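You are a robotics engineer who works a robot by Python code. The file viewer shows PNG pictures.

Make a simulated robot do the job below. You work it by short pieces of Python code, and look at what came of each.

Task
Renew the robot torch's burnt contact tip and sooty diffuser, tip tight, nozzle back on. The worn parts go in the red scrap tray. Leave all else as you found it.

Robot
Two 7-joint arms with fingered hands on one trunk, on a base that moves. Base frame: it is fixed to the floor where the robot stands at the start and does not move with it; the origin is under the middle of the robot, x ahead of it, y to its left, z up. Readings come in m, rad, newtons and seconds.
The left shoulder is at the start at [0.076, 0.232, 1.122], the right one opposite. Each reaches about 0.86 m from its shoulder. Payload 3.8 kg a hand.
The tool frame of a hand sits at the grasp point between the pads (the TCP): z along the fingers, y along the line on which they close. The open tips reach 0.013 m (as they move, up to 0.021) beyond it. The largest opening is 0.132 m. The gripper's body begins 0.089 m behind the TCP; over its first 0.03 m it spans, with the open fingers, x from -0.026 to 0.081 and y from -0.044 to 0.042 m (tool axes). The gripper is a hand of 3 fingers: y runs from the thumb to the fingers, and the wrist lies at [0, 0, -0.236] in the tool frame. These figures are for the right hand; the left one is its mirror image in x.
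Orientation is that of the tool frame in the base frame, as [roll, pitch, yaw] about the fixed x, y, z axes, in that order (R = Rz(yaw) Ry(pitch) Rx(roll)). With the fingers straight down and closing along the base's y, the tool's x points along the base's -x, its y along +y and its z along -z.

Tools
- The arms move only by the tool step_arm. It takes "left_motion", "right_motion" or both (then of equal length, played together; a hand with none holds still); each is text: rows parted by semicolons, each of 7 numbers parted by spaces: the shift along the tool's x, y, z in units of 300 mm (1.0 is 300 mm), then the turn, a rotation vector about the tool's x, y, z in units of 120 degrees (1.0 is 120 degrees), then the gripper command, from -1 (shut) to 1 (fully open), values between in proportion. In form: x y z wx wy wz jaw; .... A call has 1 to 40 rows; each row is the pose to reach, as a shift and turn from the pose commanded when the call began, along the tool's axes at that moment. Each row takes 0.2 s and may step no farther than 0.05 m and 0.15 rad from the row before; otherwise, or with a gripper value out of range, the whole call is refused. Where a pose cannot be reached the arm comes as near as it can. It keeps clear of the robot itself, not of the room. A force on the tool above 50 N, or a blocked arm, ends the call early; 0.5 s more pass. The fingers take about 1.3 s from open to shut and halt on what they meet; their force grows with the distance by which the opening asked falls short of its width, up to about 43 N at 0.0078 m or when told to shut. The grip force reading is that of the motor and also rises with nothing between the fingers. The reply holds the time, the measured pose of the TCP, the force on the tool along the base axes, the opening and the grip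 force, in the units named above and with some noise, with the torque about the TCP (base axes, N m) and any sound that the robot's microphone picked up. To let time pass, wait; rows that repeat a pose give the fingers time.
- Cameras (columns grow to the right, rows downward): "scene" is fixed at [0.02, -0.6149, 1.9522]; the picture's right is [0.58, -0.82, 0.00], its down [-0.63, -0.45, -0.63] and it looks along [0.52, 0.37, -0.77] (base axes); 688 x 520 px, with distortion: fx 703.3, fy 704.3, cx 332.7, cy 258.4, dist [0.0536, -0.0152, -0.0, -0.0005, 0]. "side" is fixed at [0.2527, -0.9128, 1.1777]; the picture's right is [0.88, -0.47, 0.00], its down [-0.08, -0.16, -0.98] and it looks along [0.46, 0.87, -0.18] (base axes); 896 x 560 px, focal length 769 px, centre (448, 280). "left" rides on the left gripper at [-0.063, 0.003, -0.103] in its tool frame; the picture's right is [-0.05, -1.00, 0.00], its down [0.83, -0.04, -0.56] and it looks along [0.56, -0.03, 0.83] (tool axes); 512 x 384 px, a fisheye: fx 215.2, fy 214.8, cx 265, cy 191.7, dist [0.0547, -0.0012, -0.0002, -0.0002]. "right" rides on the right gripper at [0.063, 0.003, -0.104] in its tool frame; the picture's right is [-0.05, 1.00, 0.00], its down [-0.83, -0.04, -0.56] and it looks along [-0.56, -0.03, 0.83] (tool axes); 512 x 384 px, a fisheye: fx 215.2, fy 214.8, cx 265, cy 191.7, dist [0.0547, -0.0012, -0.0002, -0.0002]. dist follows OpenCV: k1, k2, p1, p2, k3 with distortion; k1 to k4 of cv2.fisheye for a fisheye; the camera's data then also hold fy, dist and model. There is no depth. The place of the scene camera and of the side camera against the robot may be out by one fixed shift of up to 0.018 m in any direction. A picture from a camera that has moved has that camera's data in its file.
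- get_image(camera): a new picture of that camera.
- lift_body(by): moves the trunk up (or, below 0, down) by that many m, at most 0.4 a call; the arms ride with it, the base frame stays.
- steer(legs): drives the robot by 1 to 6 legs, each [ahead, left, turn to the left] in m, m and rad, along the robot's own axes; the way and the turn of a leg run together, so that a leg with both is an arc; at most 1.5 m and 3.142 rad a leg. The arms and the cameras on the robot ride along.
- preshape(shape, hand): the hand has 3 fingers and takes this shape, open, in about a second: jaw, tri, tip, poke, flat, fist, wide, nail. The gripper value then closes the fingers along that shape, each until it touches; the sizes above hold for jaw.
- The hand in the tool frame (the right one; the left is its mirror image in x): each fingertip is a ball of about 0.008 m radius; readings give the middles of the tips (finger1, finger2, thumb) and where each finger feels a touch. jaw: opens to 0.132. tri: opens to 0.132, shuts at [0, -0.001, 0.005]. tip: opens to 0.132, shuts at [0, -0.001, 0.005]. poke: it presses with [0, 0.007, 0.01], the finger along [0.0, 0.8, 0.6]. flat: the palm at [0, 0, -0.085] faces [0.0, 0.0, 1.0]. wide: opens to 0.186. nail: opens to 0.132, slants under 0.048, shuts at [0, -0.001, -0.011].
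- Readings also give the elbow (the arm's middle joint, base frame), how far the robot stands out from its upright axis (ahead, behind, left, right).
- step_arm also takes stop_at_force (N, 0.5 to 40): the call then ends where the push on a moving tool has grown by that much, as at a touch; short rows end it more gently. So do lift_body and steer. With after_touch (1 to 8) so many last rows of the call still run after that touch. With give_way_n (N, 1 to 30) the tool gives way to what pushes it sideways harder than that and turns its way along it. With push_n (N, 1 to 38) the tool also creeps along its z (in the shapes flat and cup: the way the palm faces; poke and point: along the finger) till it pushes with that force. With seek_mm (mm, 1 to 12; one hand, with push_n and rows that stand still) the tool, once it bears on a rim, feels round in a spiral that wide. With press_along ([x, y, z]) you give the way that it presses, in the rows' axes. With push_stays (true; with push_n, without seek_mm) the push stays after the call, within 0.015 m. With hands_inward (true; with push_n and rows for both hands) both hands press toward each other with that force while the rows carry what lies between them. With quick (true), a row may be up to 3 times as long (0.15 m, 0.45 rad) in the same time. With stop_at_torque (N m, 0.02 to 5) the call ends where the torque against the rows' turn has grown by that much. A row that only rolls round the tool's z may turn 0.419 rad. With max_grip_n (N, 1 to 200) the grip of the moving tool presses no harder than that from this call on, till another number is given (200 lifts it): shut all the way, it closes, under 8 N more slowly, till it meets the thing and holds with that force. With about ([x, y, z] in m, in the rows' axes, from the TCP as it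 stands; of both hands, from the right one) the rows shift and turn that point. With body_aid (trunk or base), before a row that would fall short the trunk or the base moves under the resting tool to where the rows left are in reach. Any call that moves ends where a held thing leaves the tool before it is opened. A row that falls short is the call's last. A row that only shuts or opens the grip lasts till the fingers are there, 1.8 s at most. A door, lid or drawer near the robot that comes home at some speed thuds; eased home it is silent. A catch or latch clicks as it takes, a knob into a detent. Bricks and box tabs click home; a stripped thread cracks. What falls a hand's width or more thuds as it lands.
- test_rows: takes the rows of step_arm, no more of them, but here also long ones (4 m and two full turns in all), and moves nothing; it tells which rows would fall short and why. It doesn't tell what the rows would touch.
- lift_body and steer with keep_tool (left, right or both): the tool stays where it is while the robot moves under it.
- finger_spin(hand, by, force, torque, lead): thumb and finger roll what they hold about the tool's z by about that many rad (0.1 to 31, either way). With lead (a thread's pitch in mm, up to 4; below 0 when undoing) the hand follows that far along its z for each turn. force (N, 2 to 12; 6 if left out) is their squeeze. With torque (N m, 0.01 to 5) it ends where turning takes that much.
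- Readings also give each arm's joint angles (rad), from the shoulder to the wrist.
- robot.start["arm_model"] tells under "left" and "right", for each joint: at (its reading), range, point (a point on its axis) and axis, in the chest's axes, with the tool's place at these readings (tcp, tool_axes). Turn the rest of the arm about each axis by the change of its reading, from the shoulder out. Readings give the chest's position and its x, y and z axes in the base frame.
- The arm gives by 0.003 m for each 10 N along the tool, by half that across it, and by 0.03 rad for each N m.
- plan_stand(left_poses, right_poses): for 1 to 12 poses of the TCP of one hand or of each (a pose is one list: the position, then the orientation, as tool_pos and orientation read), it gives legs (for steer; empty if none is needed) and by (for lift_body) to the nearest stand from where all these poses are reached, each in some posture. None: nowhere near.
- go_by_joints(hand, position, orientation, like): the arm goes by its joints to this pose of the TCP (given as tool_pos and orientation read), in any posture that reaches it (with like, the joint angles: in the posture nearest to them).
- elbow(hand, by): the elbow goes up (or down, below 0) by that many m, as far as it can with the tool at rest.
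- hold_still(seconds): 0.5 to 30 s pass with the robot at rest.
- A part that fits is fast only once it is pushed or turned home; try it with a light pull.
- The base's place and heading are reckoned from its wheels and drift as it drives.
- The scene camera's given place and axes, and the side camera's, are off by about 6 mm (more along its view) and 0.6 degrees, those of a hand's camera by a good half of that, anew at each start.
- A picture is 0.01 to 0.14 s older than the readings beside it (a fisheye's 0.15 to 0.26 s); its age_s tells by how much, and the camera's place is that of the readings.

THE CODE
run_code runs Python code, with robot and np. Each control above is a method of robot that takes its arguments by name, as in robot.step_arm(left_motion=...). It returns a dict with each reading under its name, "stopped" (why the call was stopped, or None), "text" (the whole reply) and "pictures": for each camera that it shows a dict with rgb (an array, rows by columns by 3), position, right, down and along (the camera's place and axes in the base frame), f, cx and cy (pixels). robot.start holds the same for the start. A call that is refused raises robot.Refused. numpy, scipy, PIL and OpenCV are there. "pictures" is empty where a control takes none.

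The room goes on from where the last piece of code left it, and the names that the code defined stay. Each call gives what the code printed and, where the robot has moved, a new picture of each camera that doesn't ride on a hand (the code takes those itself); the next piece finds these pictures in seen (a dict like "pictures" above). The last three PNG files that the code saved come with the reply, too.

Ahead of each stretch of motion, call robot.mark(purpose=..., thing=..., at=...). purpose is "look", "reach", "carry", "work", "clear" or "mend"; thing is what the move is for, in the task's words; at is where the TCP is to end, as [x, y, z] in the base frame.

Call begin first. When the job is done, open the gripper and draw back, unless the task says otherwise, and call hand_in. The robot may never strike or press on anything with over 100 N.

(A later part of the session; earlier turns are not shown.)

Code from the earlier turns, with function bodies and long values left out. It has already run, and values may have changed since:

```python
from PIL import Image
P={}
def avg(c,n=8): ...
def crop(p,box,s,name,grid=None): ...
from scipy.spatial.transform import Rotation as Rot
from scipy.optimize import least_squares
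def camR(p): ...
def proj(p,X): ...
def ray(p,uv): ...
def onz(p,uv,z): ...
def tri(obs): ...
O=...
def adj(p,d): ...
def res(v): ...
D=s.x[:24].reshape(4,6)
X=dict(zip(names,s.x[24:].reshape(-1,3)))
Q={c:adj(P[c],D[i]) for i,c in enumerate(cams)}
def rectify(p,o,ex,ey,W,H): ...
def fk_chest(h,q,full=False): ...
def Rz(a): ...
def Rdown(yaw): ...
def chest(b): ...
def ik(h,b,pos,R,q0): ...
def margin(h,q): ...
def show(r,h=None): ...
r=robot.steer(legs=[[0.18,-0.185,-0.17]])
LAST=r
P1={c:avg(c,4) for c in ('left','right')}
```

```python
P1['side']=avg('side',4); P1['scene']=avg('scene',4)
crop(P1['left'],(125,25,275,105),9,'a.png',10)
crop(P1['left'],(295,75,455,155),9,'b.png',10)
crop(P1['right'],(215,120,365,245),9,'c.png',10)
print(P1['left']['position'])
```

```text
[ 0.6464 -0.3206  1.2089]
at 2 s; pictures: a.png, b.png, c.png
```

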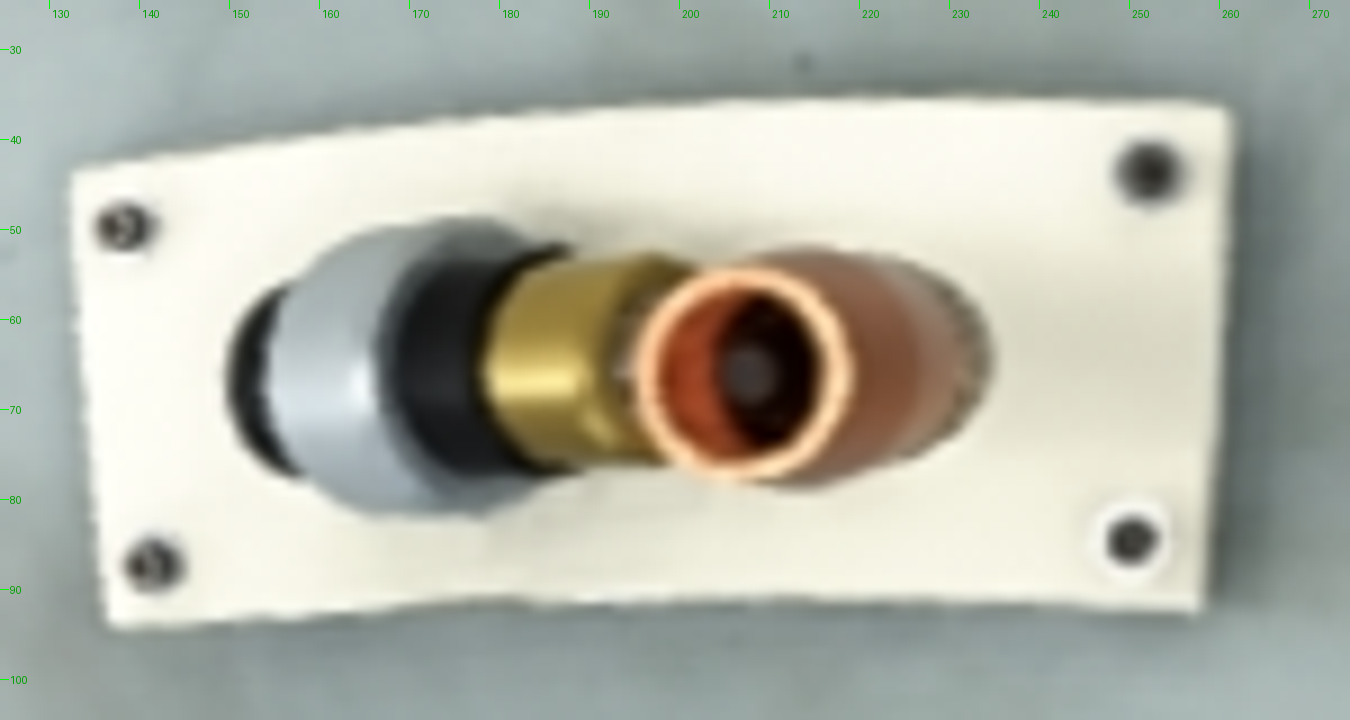

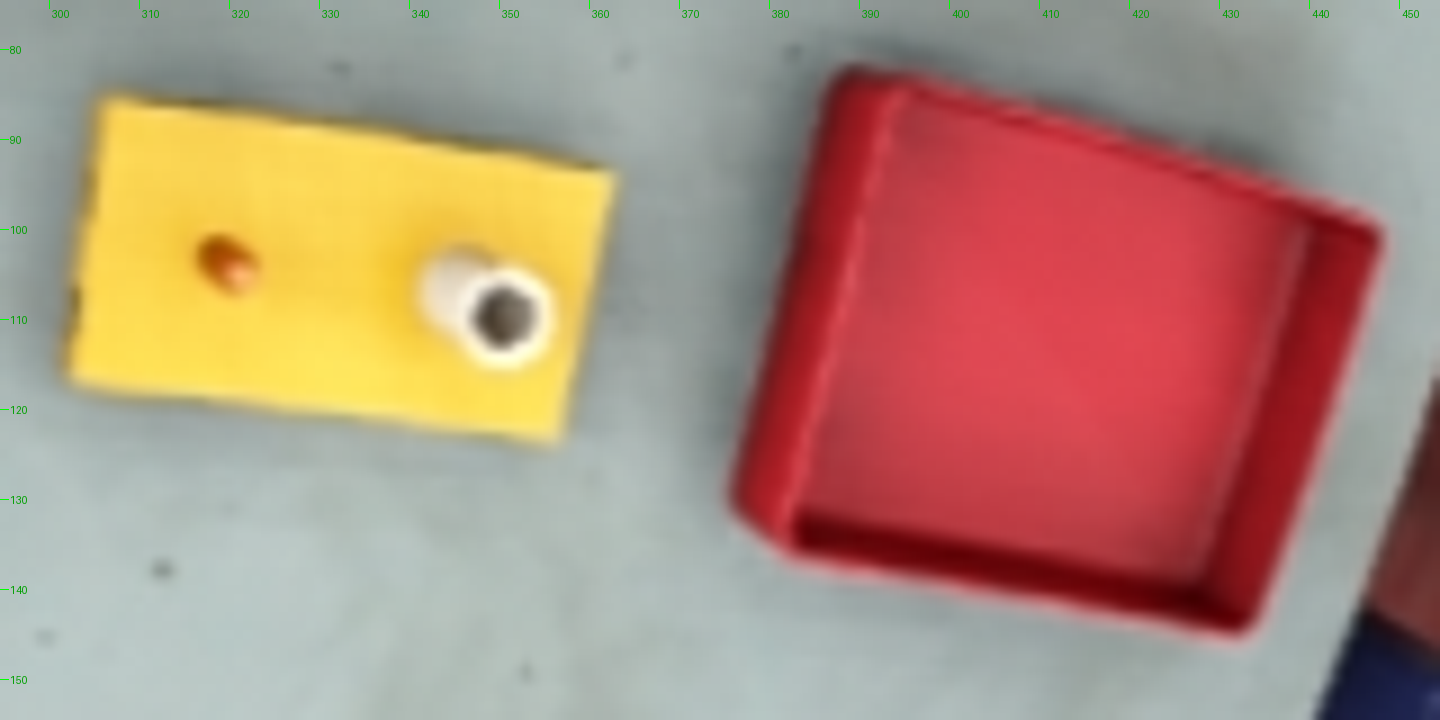

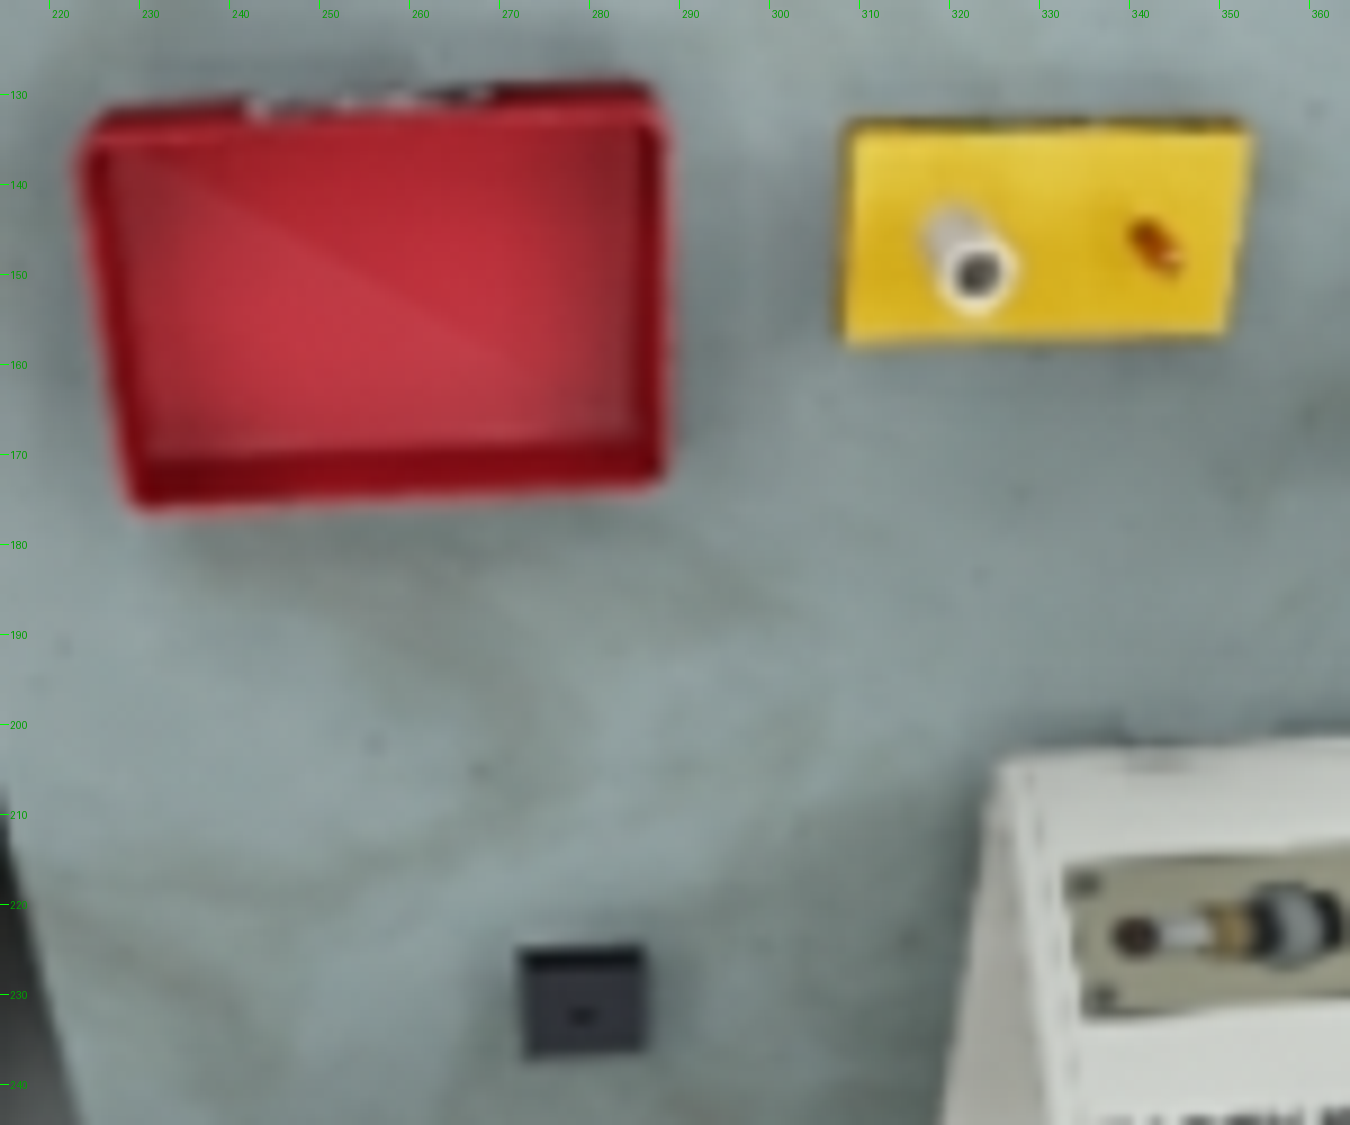

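```python
def avg(c,n=6):
    ps=[robot.get_image(camera=c)['pictures'][c] for i in range(n)]
    p=dict(ps[-1]); p['rgb']=np.clip(np.mean([q['rgb'].astype(float) for q in ps],0)+0.5,0,255).astype(np.uint8)
    for k in ('position','right','down','along'): p[k]=np.mean([q[k] for q in ps],0)
    p['sd']=np.std([q['position'] for q in ps],0); p['cam']=c
    return p
P1['left']=avg('left'); P1['right']=avg('right'); print(P1['left']['sd'],P1['right']['sd'])
def cp(x0,y0,s): return lambda X,Y:(X/s+x0-0.5,Y/s+y0-0.5)
IM={'scene':(P['scene'],'scene',0),'side':(P['side'],'side',0),'right':(P['right'],'right',0),'left':(P['left'],'left',0),'L1':(P1['left'],'left',1),'R1':(P1['right'],'right',1)}
def add(img,d):
    for n,uv in d.items(): O.setdefault(n,{})[img]=uv
c=cp(125,25,9); add('L1',{'bFL':c(125,227),'bNL':c(153,566),'bFR':c(1150,173),'bNR':c(1132,540),'noz':c(744,374),'pNR':c(1204,612),'pFR':c(1236,103),'pNL':c(107,630)})
c=cp(295,75,9); add('L1',{'yFL':c(103,97),'yFR':c(619,172),'yNR':c(561,445),'yNL':c(66,384),'dif':c(504,317),'tip':c(242,276)})
c=cp(215,120,9); add('R1',{'yNR':c(850,132),'yNL':c(1254,130),'yFL':c(1227,335),'yFR':c(843,346),'dif':c(978,273),'tip':c(1172,261),'hole':c(582,1015)})
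cams=['scene','side','right','left']
def corr(p,cam,ep,D,od,e=None):
    q=dict(p); d=D[cams.index(cam)]; Rc=camR(p)
    pos=p['position']+Rc.T@d[:3]; M=Rot.from_rotvec(d[3:]).as_matrix()@Rc
    if e is not None: pos=pos+e[:3]; M=M@Rot.from_rotvec(e[3:]).as_matrix()
    if ep==0:
        R=Rz(od[2]); c0=np.array([0.16,-0.2,0]); pos=c0+R@(pos-c0)+[od[0],od[1],0]; M=M@R.T
    q['position']=pos; q['right'],q['down'],q['along']=M; return q
KNOWN=[]  # (image, 3D point in robot frame, uv, sigma)
GROUPS=[['bFL','bNL','bFR','bNR'],['pNR','pFR','pNL'],['yNL','yFL','yFR','yNR'],['cBR','cBL'],['cTL','cTR']]
VERT=[]
def bundle(verbose=True):
    global D,od,X,QQ
    names=[n for n in O if len(O[n])>1]; ims=list(IM); hi=[i for i in ims if IM[i][1] in('left','right')]
    x0=[X[n] if n in X else tri([(IM[i][0],uv) for i,uv in O[n].items()])[0] for n in names]
    def unpack(v):
        D=v[:24].reshape(4,6); od=v[24:27]; E=dict(zip(hi,v[27:27+6*len(hi)].reshape(-1,6))); XX=dict(zip(names,v[27+6*len(hi):].reshape(-1,3)))
        return D,od,E,XX,{i:corr(*IM[i],D,od,E.get(i)) for i in ims}
    def res(v):
        D,od,E,XX,QQ=unpack(v); r=[]
        for i in ims:
            ns=[n for n in names if i in O[n]]
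            if ns: r+=list(((proj(QQ[i],[XX[n] for n in ns])-[O[n][i] for n in ns])/0.4).ravel())
        for i,pt,uv,sg in KNOWN: r+=list((proj(QQ[i],pt)[0]-uv)/sg)
        for i in range(4):
            s=(0.011,0.008) if i<2 else (0.0025,0.005); r+=list(D[i,:3]/s[0])+list(D[i,3:]/s[1])
        r+=list(od/[0.008,0.008,0.01])
        for e in E.values(): r+=list(e[:3]/0.0004)+list(e[3:]/0.001)
        for g in GROUPS:
            z=np.array([XX[n][2] for n in g]); r+=list((z-z.mean())/0.0005)
        for g in VERT:
            xy=np.array([XX[n][:2] for n in g if n in XX]); r+=list(((xy-xy.mean(0))/0.0002).ravel())
        return np.array(r)
    s=least_squares(res,np.r_[np.zeros(27+6*len(hi)),np.ravel(x0)],loss='soft_l1',x_scale=0.001,max_nfev=40)
    D,od,E,X,QQ=unpack(s.x)
    if verbose:
        print('cost',s.cost,'od',od);print(D)
        for n in names: print(n,X[n],{i:tuple(np.round(proj(QQ[i],X[n])[0]-uv,1).tolist()) for i,uv in O[n].items()})
        for i,pt,uv,sg in KNOWN: print(i,np.round(proj(QQ[i],pt)[0]-uv,1))
bundle()
def cal(p,cam=None):
    cam=cam or p['cam']; return corr(p,cam,0 if cam in('scene','side') else 1,D,od)
# check against fingertips in the side picture
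def tips(r,h):
    R=Rot.from_euler('xyz',r[h+'_orientation']).as_matrix(); return np.array(r[h+'_tool_pos'])+np.array(r[h+'_fingertips'])@R.T
from PIL import ImageDraw
def overlay(p,box,s,circles,name):
    im=crop(p,box,s,None,10); d=ImageDraw.Draw(im)
    for pt,rad in circles:
        uv=proj(p,pt)[0]; rp=rad*p['f']/((np.array(pt)-p['position'])@p['along'] if p.get('model')!='fisheye' else np.linalg.norm(np.array(pt)-p['position']))*s
        x=(uv[0]-box[0]+.5)*s; y=(uv[1]-box[1]+.5)*s; d.ellipse([x-rp,y-rp,x+rp,y+rp],outline=(255,0,0)); d.ellipse([x-1,y-1,x+1,y+1],fill=(255,0,0))
    if name: im.save(name)
    return im
overlay(cal(P1['side'],'side'),(325,100,535,265),6,[(t,0.008) for h in('left','right') for t in tips(LAST,h)],'a.png')
```

```text
[0. 0. 0.] [0. 0. 0.]
cost 18.43404917189516 od [-0.0035  0.0028 -0.0027]
[[-0.0086  0.0026 -0.0097 -0.0015 -0.0102 -0.0089]
 [-0.0097 -0.001  -0.0056  0.0023 -0.0019 -0.0005]
 [-0.      0.0012  0.0041  0.0022 -0.0004  0.0008]
 [-0.0002  0.0017 -0.0001  0.0028 -0.0063  0.0013]]
bFL [ 0.7179 -0.0989  0.8131] {'scene': (0.2, 0.2), 'right': (-0.1, 0.1), 'L1': (-0.3, 0.1)}
bNL [ 0.6469 -0.0863  0.8132] {'scene': (0.1, 0.2), 'side': (-0.0, 0.1), 'right': (0.2, 0.2), 'L1': (-0.1, -0.0)}
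bFR [ 0.6805 -0.3052  0.8131] {'scene': (0.1, -0.1), 'side': (-0.1, 0.0), 'right': (-0.1, -0.2), 'L1': (-0.0, -0.1)}
bNR [ 0.6097 -0.2922  0.813 ] {'scene': (-0.1, -0.2), 'side': (0.0, 0.1), 'right': (0.2, 0.1), 'left': (0.2, 0.1), 'L1': (-0.0, 0.0)}
noz [ 0.6498 -0.2738  1.0219] {'scene': (-0.1, 0.3), 'side': (0.1, -0.1), 'right': (-0.0, -0.0), 'L1': (-0.0, -0.1)}
pNR [ 0.5934 -0.3051  0.808 ] {'scene': (0.2, -0.4), 'side': (-0.2, 0.1), 'right': (0.2, 0.1), 'left': (-0.2, 0.3), 'L1': (0.5, -0.3)}
pFR [ 0.6913 -0.3222  0.8081] {'scene': (-0.1, 0.0), 'side': (0.6, 0.0), 'right': (0.0, -0.3), 'L1': (-0.2, 0.5)}
pNL [ 0.636  -0.0681  0.8077] {'side': (-0.0, -0.2), 'right': (0.1, 0.2), 'L1': (0.2, 0.0)}
yNL [ 0.5383 -0.3802  0.8107] {'scene': (-0.2, -0.5), 'right': (-0.2, 0.3), 'left': (-0.1, 0.1), 'L1': (0.3, 0.2), 'R1': (-0.0, 0.0)}
yFL [ 0.5983 -0.3908  0.811 ] {'scene': (-0.4, -0.0), 'right': (0.0, 0.0), 'left': (0.0, -0.0), 'L1': (0.2, -0.1), 'R1': (-0.1, -0.0)}
yFR [ 0.5785 -0.5008  0.8111] {'scene': (0.1, -0.0), 'right': (0.0, -0.1), 'left': (0.1, -0.3), 'L1': (-0.1, 0.0), 'R1': (-0.2, -0.4)}
yNR [ 0.5186 -0.4897  0.8111] {'scene': (0.1, 0.2), 'right': (-0.3, -0.1), 'left': (0.1, -0.1), 'L1': (-0.2, -0.2), 'R1': (0.3, -0.0)}
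dif [ 0.5539 -0.4657  0.8359] {'scene': (-0.0, 0.1), 'right': (0.0, -0.0), 'left': (0.2, 0.1), 'L1': (-0.1, -0.1), 'R1': (0.0, 0.0)}
tip [ 0.5634 -0.4127  0.8311] {'scene': (-0.1, 0.0), 'right': (0.1, -0.0), 'left': (-0.0, -0.0), 'L1': (-0.1, 0.1), 'R1': (-0.3, 0.3)}
hole [ 0.8091 -0.618   0.8134] {'scene': (0.0, 0.1), 'right': (0.1, 0.6), 'R1': (-0.0, -0.2)}
cBR [ 0.7374 -0.4672  0.8037] {'scene': (0.1, 0.0), 'right': (0.2, -0.1)}
cBL [ 0.8125 -0.0536  0.8036] {'scene': (-0.1, -0.0), 'side': (0.0, -0.1), 'right': (-0.2, -0.1)}
cTL [ 0.96   -0.0804  1.0631] {'scene': (-0.1, 0.0), 'side': (0.1, 0.1)}
cTR [ 0.887  -0.4947  1.0628] {'scene': (0.3, -0.0), 'side': (-0.1, -0.0)}
at 2 s; pictures: a.png
```

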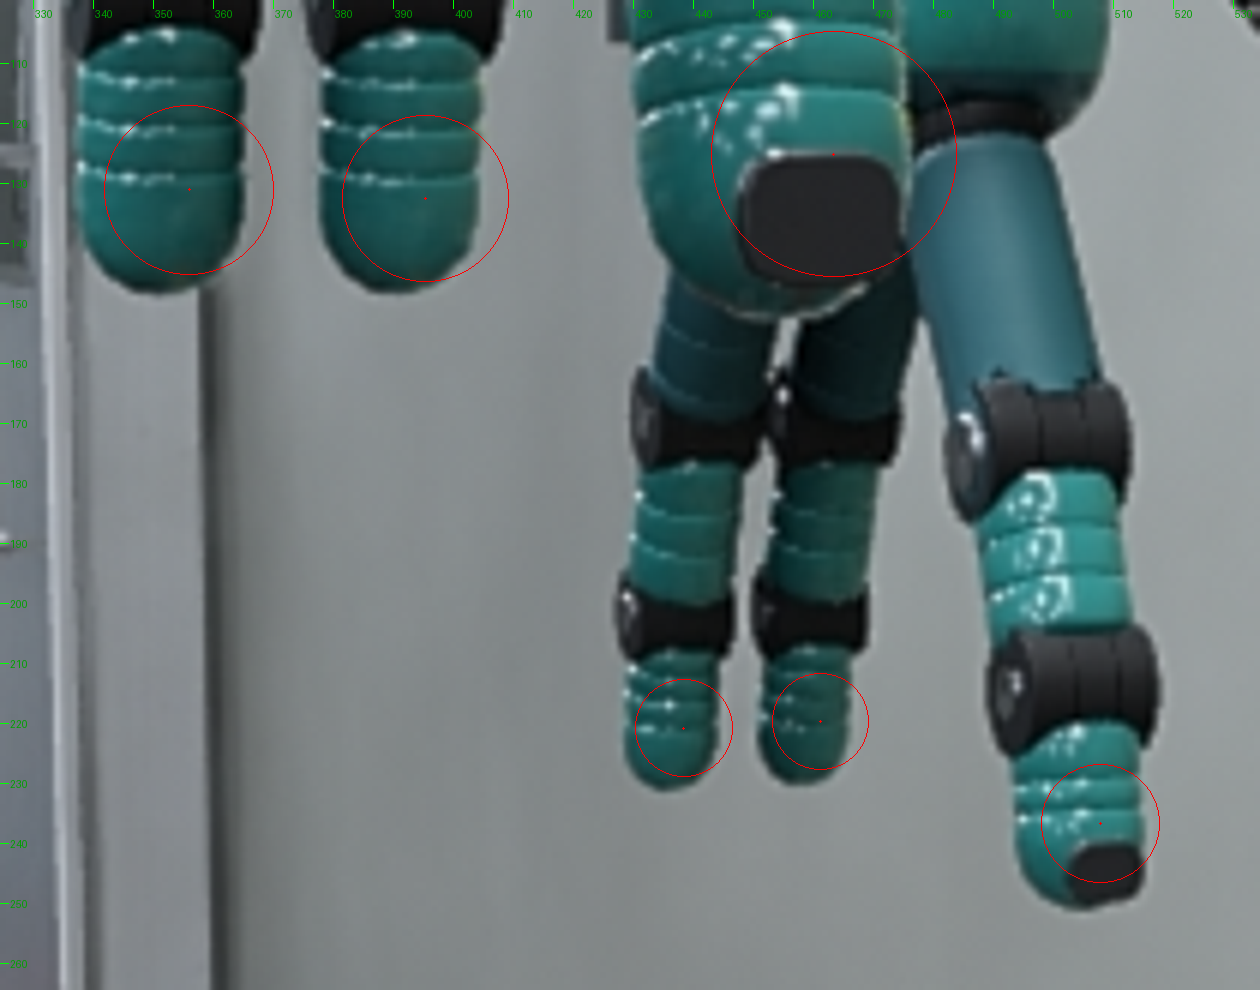

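```python
c=cp(325,100,6); sd=cal(P1['side'],'side')
meas=[c(162,210),c(400,212),c(772,185),c(671,744),c(804,739),c(1079,844)]
for h in ('left','right'):
    for t in tips(LAST,h):
        uv=proj(sd,t)[0]; m=min(meas,key=lambda m:np.linalg.norm(uv-m)); KNOWN.append(('side',t,m,0.7 if h=='left' else 1.5))
bundle()
overlay(cal(P1['left']),(100,120,430,230),4,[(t,0.008) for t in tips(LAST,'left')],'a.png')
overlay(cal(P1['right']),(100,120,430,230),4,[(t,0.008) for t in tips(LAST,'right')],'b.png')
overlay(cal(P1['scene'],'scene'),(325,240,465,440),6,[(t,0.008) for h in('left','right') for t in tips(LAST,h)],'c.png')
```

```text
cost 21.471255646148975 od [-0.0041  0.0014 -0.0015]
[[-0.0075  0.0009 -0.0095 -0.0028 -0.0108 -0.0075]
 [-0.0061 -0.0027 -0.0048  0.0008 -0.0005  0.0017]
 [-0.0002  0.0038  0.0042  0.0052 -0.0005  0.0016]
 [ 0.0005  0.0014 -0.0032  0.0011 -0.0075  0.0027]]
bFL [ 0.72   -0.1001  0.8161] {'scene': (0.2, 0.2), 'right': (-0.1, 0.0), 'L1': (-0.3, 0.1)}
bNL [ 0.6491 -0.0877  0.8162] {'scene': (0.1, 0.2), 'side': (0.0, 0.1), 'right': (0.2, 0.1), 'L1': (-0.2, 0.0)}
bFR [ 0.6831 -0.3064  0.8161] {'scene': (0.1, -0.1), 'side': (-0.1, 0.0), 'right': (-0.1, -0.2), 'L1': (-0.0, -0.2)}
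bNR [ 0.6124 -0.2936  0.816 ] {'scene': (-0.0, -0.2), 'side': (-0.0, 0.1), 'right': (0.2, 0.1), 'left': (0.3, 0.1), 'L1': (-0.0, 0.0)}
noz [ 0.652  -0.275   1.0247] {'scene': (-0.1, 0.3), 'side': (0.0, -0.1), 'right': (-0.1, 0.0), 'L1': (-0.0, -0.1)}
pNR [ 0.5961 -0.3065  0.8109] {'scene': (0.2, -0.4), 'side': (-0.3, 0.0), 'right': (0.2, 0.1), 'left': (-0.2, 0.2), 'L1': (0.5, -0.3)}
pFR [ 0.694  -0.3233  0.8111] {'scene': (-0.1, -0.0), 'side': (0.5, 0.1), 'right': (0.1, -0.3), 'L1': (-0.2, 0.5)}
pNL [ 0.6382 -0.0696  0.8107] {'side': (0.0, -0.1), 'right': (0.1, 0.1), 'L1': (0.2, 0.1)}
yNL [ 0.5412 -0.3815  0.8136] {'scene': (-0.2, -0.5), 'right': (-0.2, 0.4), 'left': (-0.1, 0.1), 'L1': (0.3, 0.2), 'R1': (-0.0, 0.0)}
yFL [ 0.6012 -0.3921  0.8139] {'scene': (-0.4, -0.0), 'right': (0.0, 0.0), 'left': (0.0, -0.0), 'L1': (0.2, -0.1), 'R1': (-0.1, -0.0)}
yFR [ 0.5816 -0.5019  0.814 ] {'scene': (0.1, -0.0), 'right': (0.1, -0.1), 'left': (0.1, -0.3), 'L1': (-0.1, 0.0), 'R1': (-0.2, -0.4)}
yNR [ 0.5217 -0.4909  0.814 ] {'scene': (0.0, 0.2), 'right': (-0.3, -0.1), 'left': (0.1, -0.1), 'L1': (-0.2, -0.2), 'R1': (0.2, -0.0)}
dif [ 0.5569 -0.4669  0.8387] {'scene': (-0.0, 0.1), 'right': (0.0, -0.0), 'left': (0.1, 0.1), 'L1': (-0.1, -0.1), 'R1': (-0.0, 0.0)}
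tip [ 0.5663 -0.4139  0.8339] {'scene': (-0.1, 0.0), 'right': (0.1, 0.0), 'left': (-0.0, 0.0), 'L1': (-0.0, 0.1), 'R1': (-0.3, 0.3)}
hole [ 0.812  -0.6187  0.8169] {'scene': (0.0, 0.1), 'right': (0.1, 0.6), 'R1': (0.0, -0.2)}
cBR [ 0.74   -0.4681  0.8073] {'scene': (0.1, 0.0), 'right': (0.2, -0.1)}
cBL [ 0.8142 -0.0549  0.8073] {'scene': (-0.1, 0.0), 'side': (0.1, -0.1), 'right': (-0.2, -0.1)}
cTL [ 0.9611 -0.0812  1.0666] {'scene': (-0.1, 0.0), 'side': (0.1, 0.2)}
cTR [ 0.8894 -0.4953  1.0662] {'scene': (0.3, -0.0), 'side': (-0.1, -0.1)}
side [ 0.3 -0.2]
side [-0.3 -0. ]
side [ 0.2 -0.3]
side [-0.9  0.3]
side [-1.   1.4]
side [ 1.3 -0. ]
at 2 s; pictures: a.png, b.png, c.png
```

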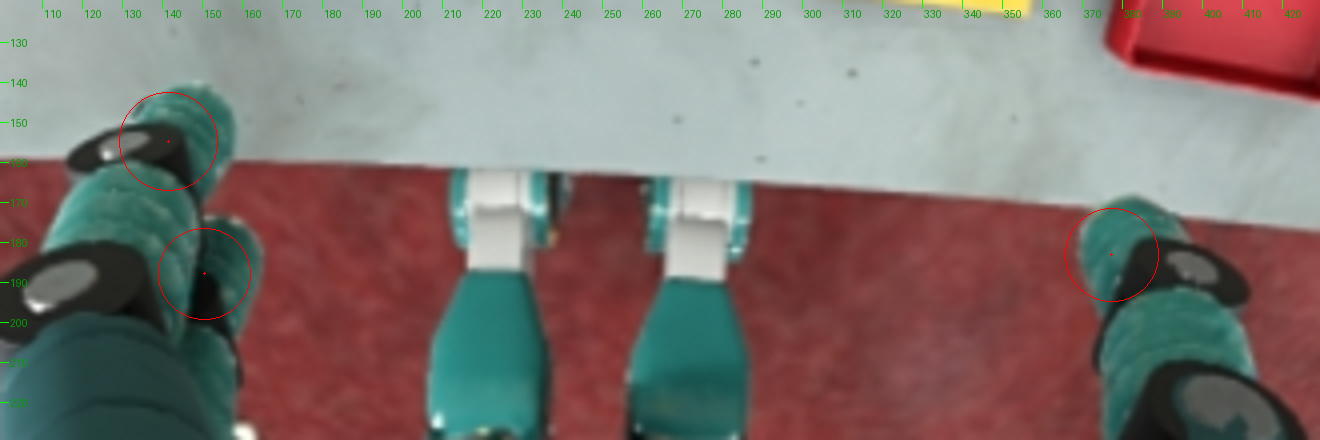

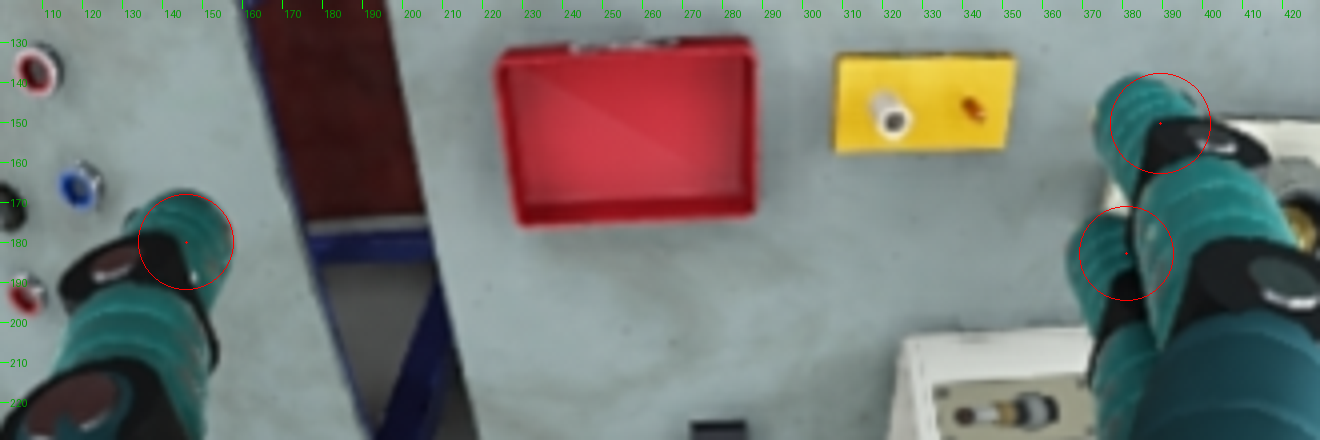

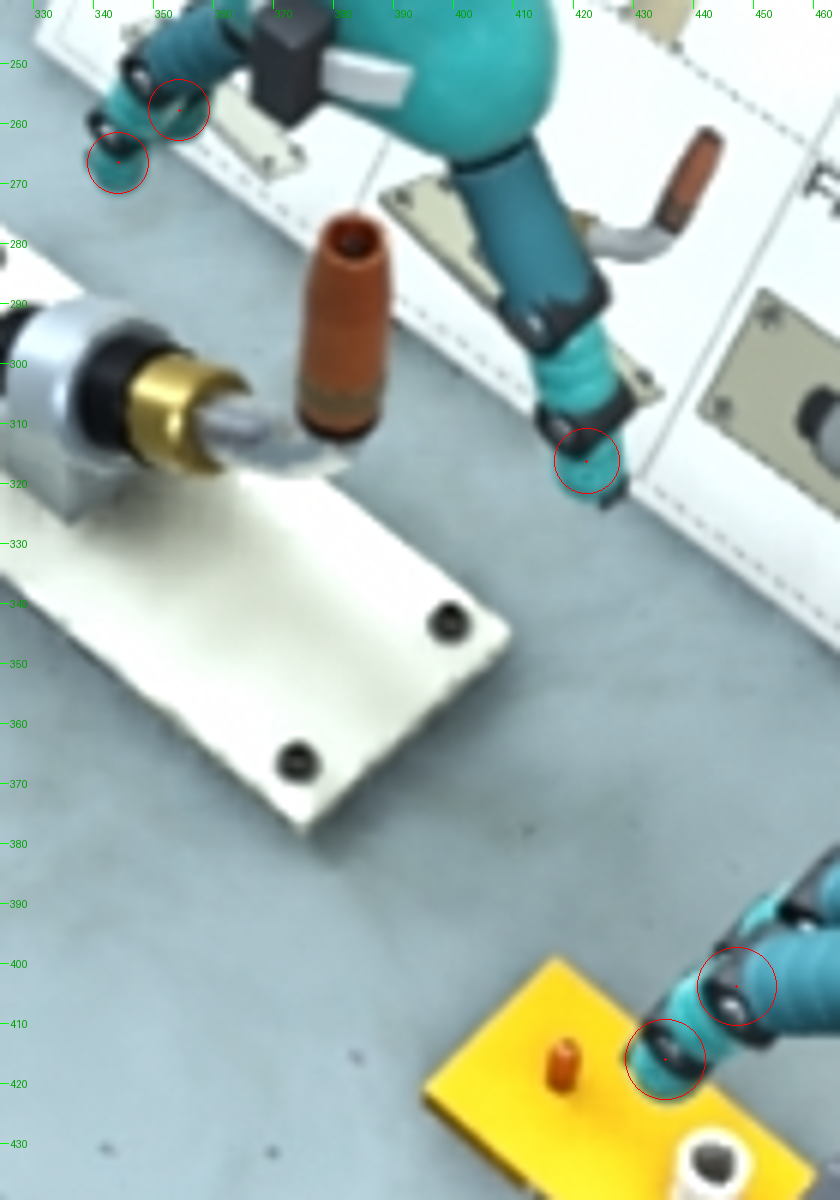

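```python
from scipy.spatial.transform import Slerp
from scipy.interpolate import CubicSpline
def pose(r,h): return np.array(r[h+'_tool_pos']),Rot.from_euler('xyz',r[h+'_orientation']).as_matrix()
CMD={h:pose(LAST,h) for h in('left','right')}; G={'left':1.0,'right':1.0}
def gw(w): return float(np.clip(w/0.066-1,-1,1))
def plan(h,way,R1=None,g1=None,v=0.035,n=None,rot_span=(0,1),g_span=(0,0.8),rad=0.03):
    """smooth path through way (corners rounded), eased; returns list of (pos,R,g)"""
    p0,R0=CMD[h]; R1=R0 if R1 is None else R1; g0=G[h]; g1=g0 if g1 is None else g1
    W=[p0]+[np.array(w,float) for w in way]; pts=[W[0]]
    for i in range(1,len(W)-1):
        a,b_,c_=W[i-1],W[i],W[i+1]; la=np.linalg.norm(b_-a); lc=np.linalg.norm(c_-b_)
        A=b_+(a-b_)*min(rad/la,0.5); C=b_+(c_-b_)*min(rad/lc,0.5)
        for t in np.linspace(0,1,9): pts.append((1-t)**2*A+2*t*(1-t)*b_+t*t*C)
    pts.append(W[-1]); pts=np.array(pts); s=np.r_[0,np.cumsum(np.linalg.norm(np.diff(pts,axis=0),axis=1)+1e-9)]
    rv=Rot.from_matrix(R0.T@R1).as_rotvec(); ang=np.linalg.norm(rv)
    if n is None: n=int(max(2,np.ceil(s[-1]/v*1.35),np.ceil(ang/0.135*1.35/(rot_span[1]-rot_span[0]))))
    out=[]
    for k in range(1,n+1):
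        t=k/n; a=0.25; vm=1/(1-a)
        u=vm*t*t/(2*a) if t<a else (1-vm*(1-t)**2/(2*a) if t>1-a else vm*(t-a/2))
        p=np.array([np.interp(u*s[-1],s,pts[:,j]) for j in range(3)])
        ur=np.clip((u-rot_span[0])/(rot_span[1]-rot_span[0]),0,1); ug=np.clip((t-g_span[0])/(g_span[1]-g_span[0]),0,1)
        out.append((p,R0@Rot.from_rotvec(rv*ur).as_matrix(),g0+(g1-g0)*ug))
    return out
def rows(h,tr):
    p0,R0=CMD[h]; L=[]
    for p,R,g in tr:
        L.append(' '.join(f'{x:.5f}' for x in np.r_[R0.T@(p-p0)/0.3,Rot.from_matrix(R0.T@R).as_rotvec()/np.radians(120),g]))
    return '; '.join(L)
def run(left=None,right=None,quiet=False,**kw):
    global LAST
    T={h:t for h,t in(('left',left),('right',right)) if t}
    n=max(len(t) for t in T.values())
    for h in T: T[h]=T[h]+[T[h][-1]]*(n-len(T[h]))
    r=robot.step_arm(**{h+'_motion':rows(h,t) for h,t in T.items()},**kw); LAST=r
    for h,t in T.items():
        G[h]=t[-1][2]
        CMD[h]=(t[-1][0],t[-1][1]) if not(r['stopped'] or 'push_n' in kw or 'give_way_n' in kw) else pose(r,h)
    if not quiet: show(r,list(T)[0] if len(T)==1 else None); print('stopped:',r['stopped'])
    return r
def test(h,tr): print(robot.test_rows(**{h+'_motion':rows(h,tr)})['text'])
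RL=Rdown(-0.173)
NZ=X['noz'].copy()
tgt=np.r_[NZ[:2],1.035]-RL[:,1]*0.002
tr=plan('left',[tgt+[0,0,0.035],tgt],RL,gw(0.062)); test('left',tr)
robot.mark(purpose='reach',thing='nozzle',at=[float(tgt[0]),float(tgt[1]),0.985])
r=run(left=tr)
L2=avg('left'); S2=avg('side',4)
overlay(cal(L2),(165,90,365,260),6,[(NZ,0.0105)]+[(t,0.008) for t in tips(r,'left')],'a.png')
```

```text
every row is in reach
left fingertips at the last pose, as now bent (base frame): [[0.676, -0.207, 1.029], [0.653, -0.203, 1.029], [0.639, -0.352, 1.03]]
time_s: 3.8
left_tool_pos: [0.6517, -0.2788, 1.0349]
left_orientation: [-3.14, -0.001, 2.969]
left_force: [-1.0, -0.1, 0.5]
left_torque: [-0.02, -0.01, 0.02]
left_grip_width: 0.0693
left_finger_force: 16.7
left_shape: jaw
left_fingertips: [[-0.0117, 0.0411, 0.0061], [0.0124, 0.0415, 0.0059], [0.0004, -0.0434, 0.0057]]
left_joint angles: [2.45, 0.757, -1.627, 1.478, -1.045, 1.508, -0.393]
left_elbow: [0.5608, 0.0063, 1.2744]
left joints allow a turn about the tool's z of: [2.618, -3.84]
robot x, y, heading: [0.1608, -0.1999, -0.168]
stopped: None
at 4 s; pictures: scene, side, a.png
```

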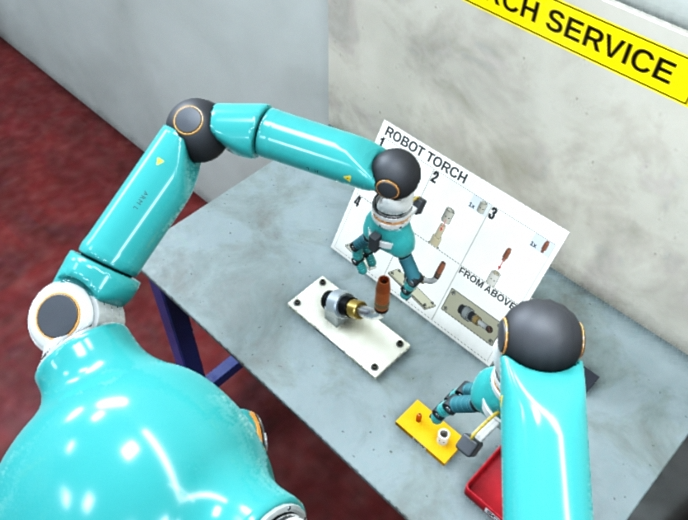

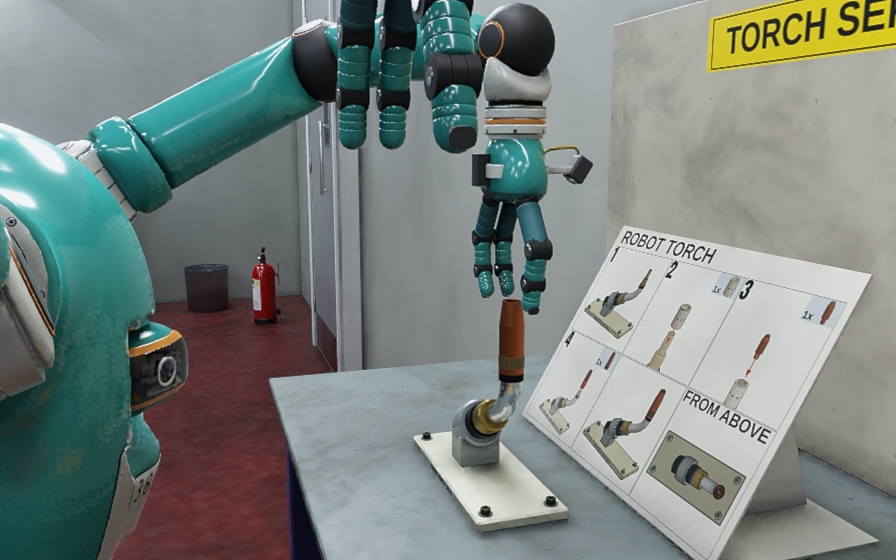

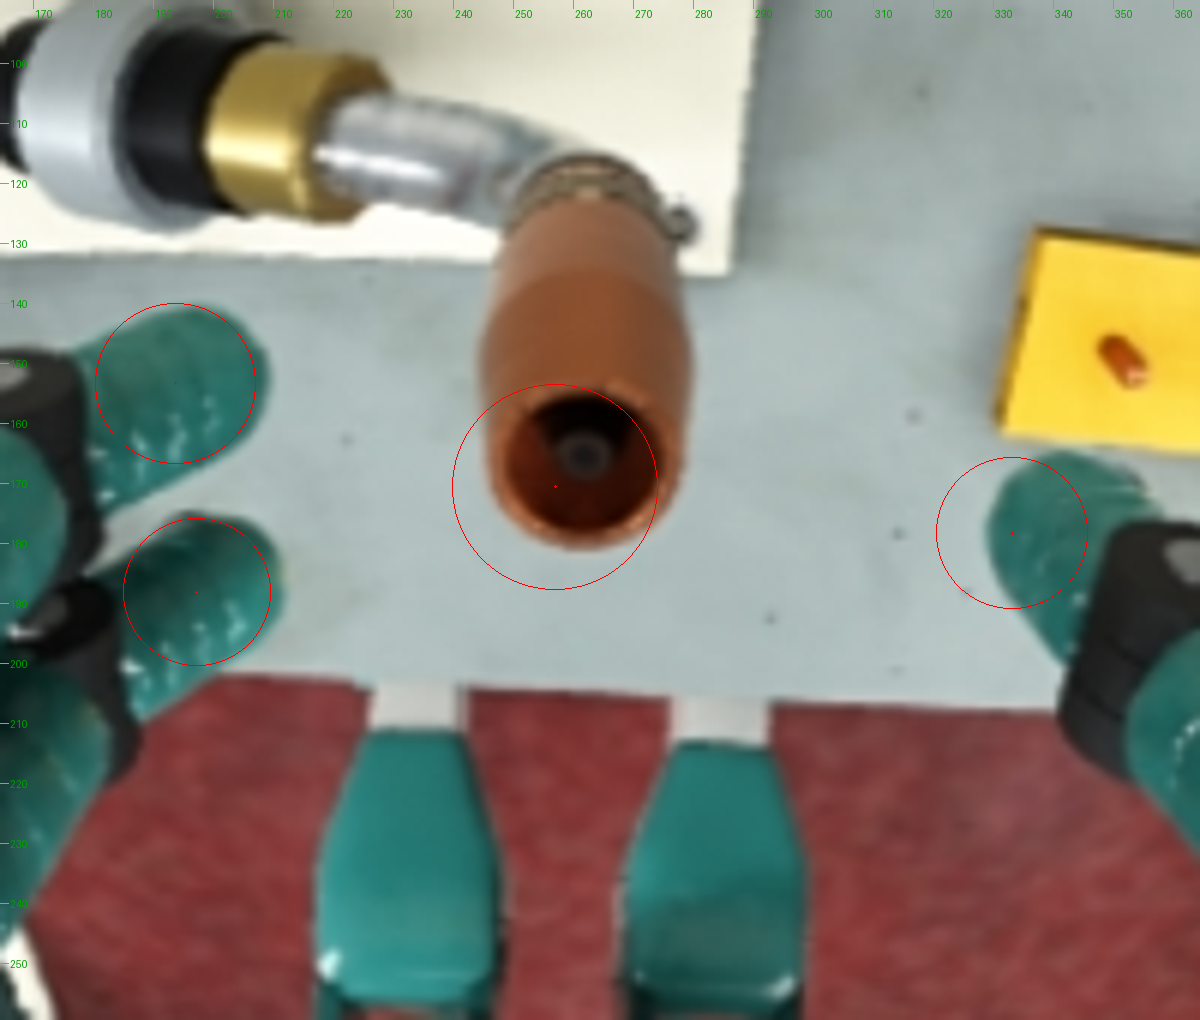

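```python
def now(c='side'):
    return robot.get_image(camera=c)
for i in range(3):
    r=now('left'); print(r.get('time_s'),r.get('left_tool_pos'),r.get('left_grip_width'),r.get('left_fingertips'),r['pictures']['left']['position'],r['pictures']['left']['age_s'])
print(r.keys()); print(r['text'])
L2=avg('left'); S2=avg('side',4)
overlay(cal(L2),(135,50,405,220),5,[(NZ,0.0105)]+[(X[n],0.003) for n in X],'a.png')
```

```text
None None None None [ 0.7128 -0.2859  1.1379] 0.247
None None None None [ 0.7128 -0.2859  1.1379] 0.247
None None None None [ 0.7128 -0.2859  1.1379] 0.247
dict_keys(['stopped', 'text', 'taken', 'pictures'])
taken
at 4 s; pictures: a.png
```

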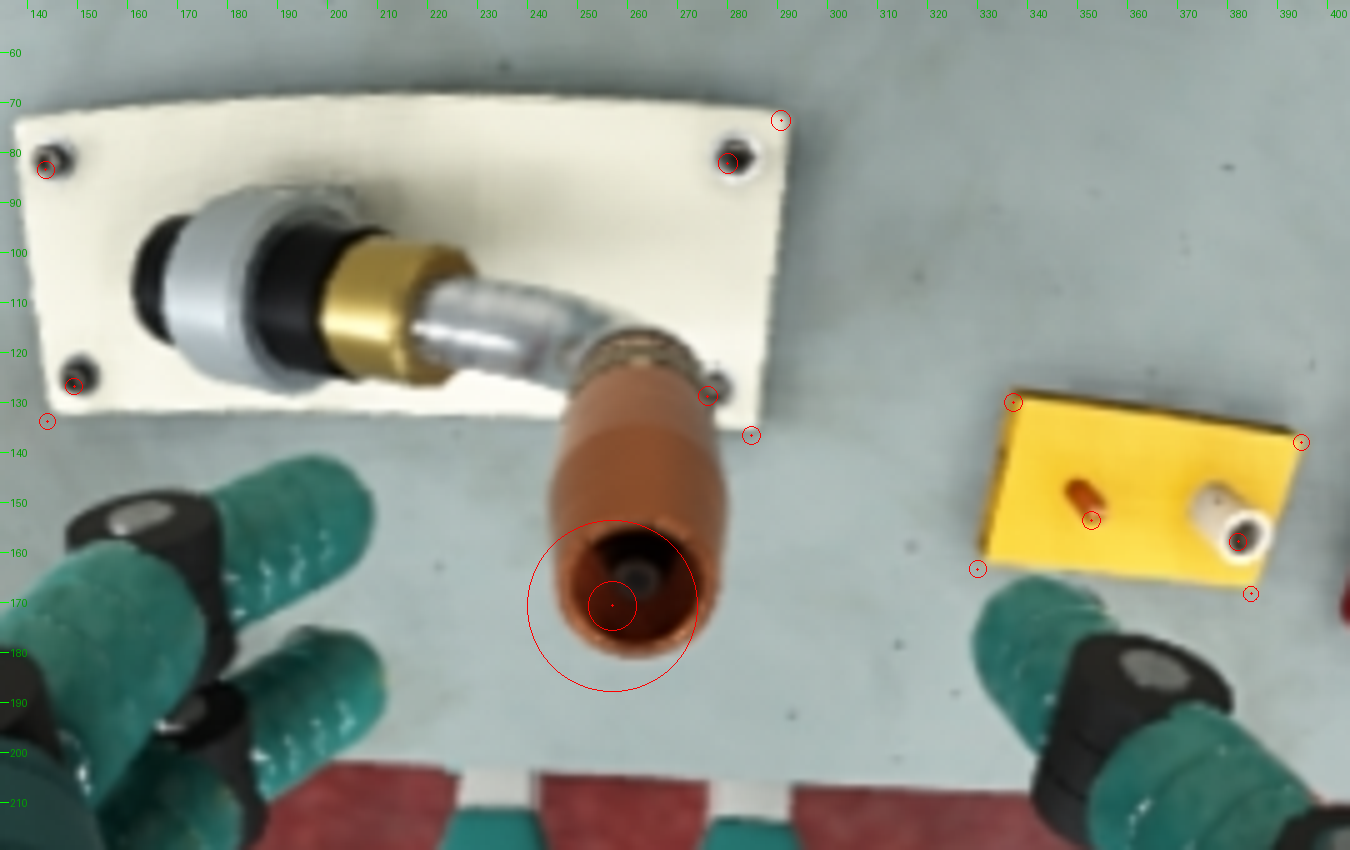

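```python
r=robot.hold_still(seconds=0.5); LAST=r; show(r)
L2=avg('left'); S2=avg('side',4); R2=avg('right'); print(L2['position'],R2['position'],P1['right']['position'])
overlay(cal(L2),(135,50,405,220),5,[(NZ,0.0105)]+[(X[n],0.003) for n in X]+[(t,0.008) for t in tips(r,'left')],'a.png')
overlay(cal(R2),(215,120,365,245),9,[(X[n],0.003) for n in X],'b.png')
overlay(cal(S2),(465,255,555,330),12,[(t,0.008) for t in tips(r,'left')],'c.png')
```

```text
time_s: 4.4
left_tool_pos: [0.6518, -0.2787, 1.0349]
left_orientation: [-3.14, -0.001, 2.969]
left_force: [-0.3, -0.6, -1.0]
left_mean force: [0.17, -0.23, -0.14]
left_torque: [0.0, 0.03, -0.01]
left_grip_width: 0.0616
left_finger_force: 0.0
left_shape: jaw
left_fingertips: [[-0.0114, 0.0391, 0.0046], [0.0118, 0.0388, 0.0049], [-0.0005, -0.0402, 0.0034]]
left_joint angles: [2.45, 0.757, -1.627, 1.478, -1.045, 1.51, -0.393]
left_elbow: [0.5631, 0.0086, 1.2744]
right_tool_pos: [0.4002, -0.568, 1.189]
right_orientation: [3.141, 0.0, 2.966]
right_force: [-0.2, 0.5, -0.8]
right_mean force: [-0.23, 0.32, -0.09]
right_torque: [-0.01, 0.0, 0.0]
right_grip_width: 0.132
right_finger_force: 0.1
right_shape: jaw
right_fingertips: [[0.0117, 0.0743, 0.0045], [-0.0114, 0.0744, 0.0053], [-0.0008, -0.075, 0.0038]]
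right_joint angles: [0.757, 2.285, 0.349, 1.878, -0.658, 1.904, 2.272]
right_elbow: [0.1554, -0.6919, 1.307]
trunk travel left (down, up): [-0.4, 0.082]
robot x, y, heading: [0.1608, -0.1999, -0.168]
stands out: [0.584, 0.28, 0.343, 0.564]
chest position: [0.194, -0.2052, 1.1004]
chest axes: [[0.9009, -0.159, -0.4039], [0.1738, 0.9848, 0.0], [0.3978, -0.0702, 0.9148]]
[ 0.7128 -0.2859  1.138 ] [ 0.3379 -0.5559  1.2935] [ 0.3366 -0.5534  1.2938]
at 4 s; pictures: scene, side, a.png, b.png, c.png
```

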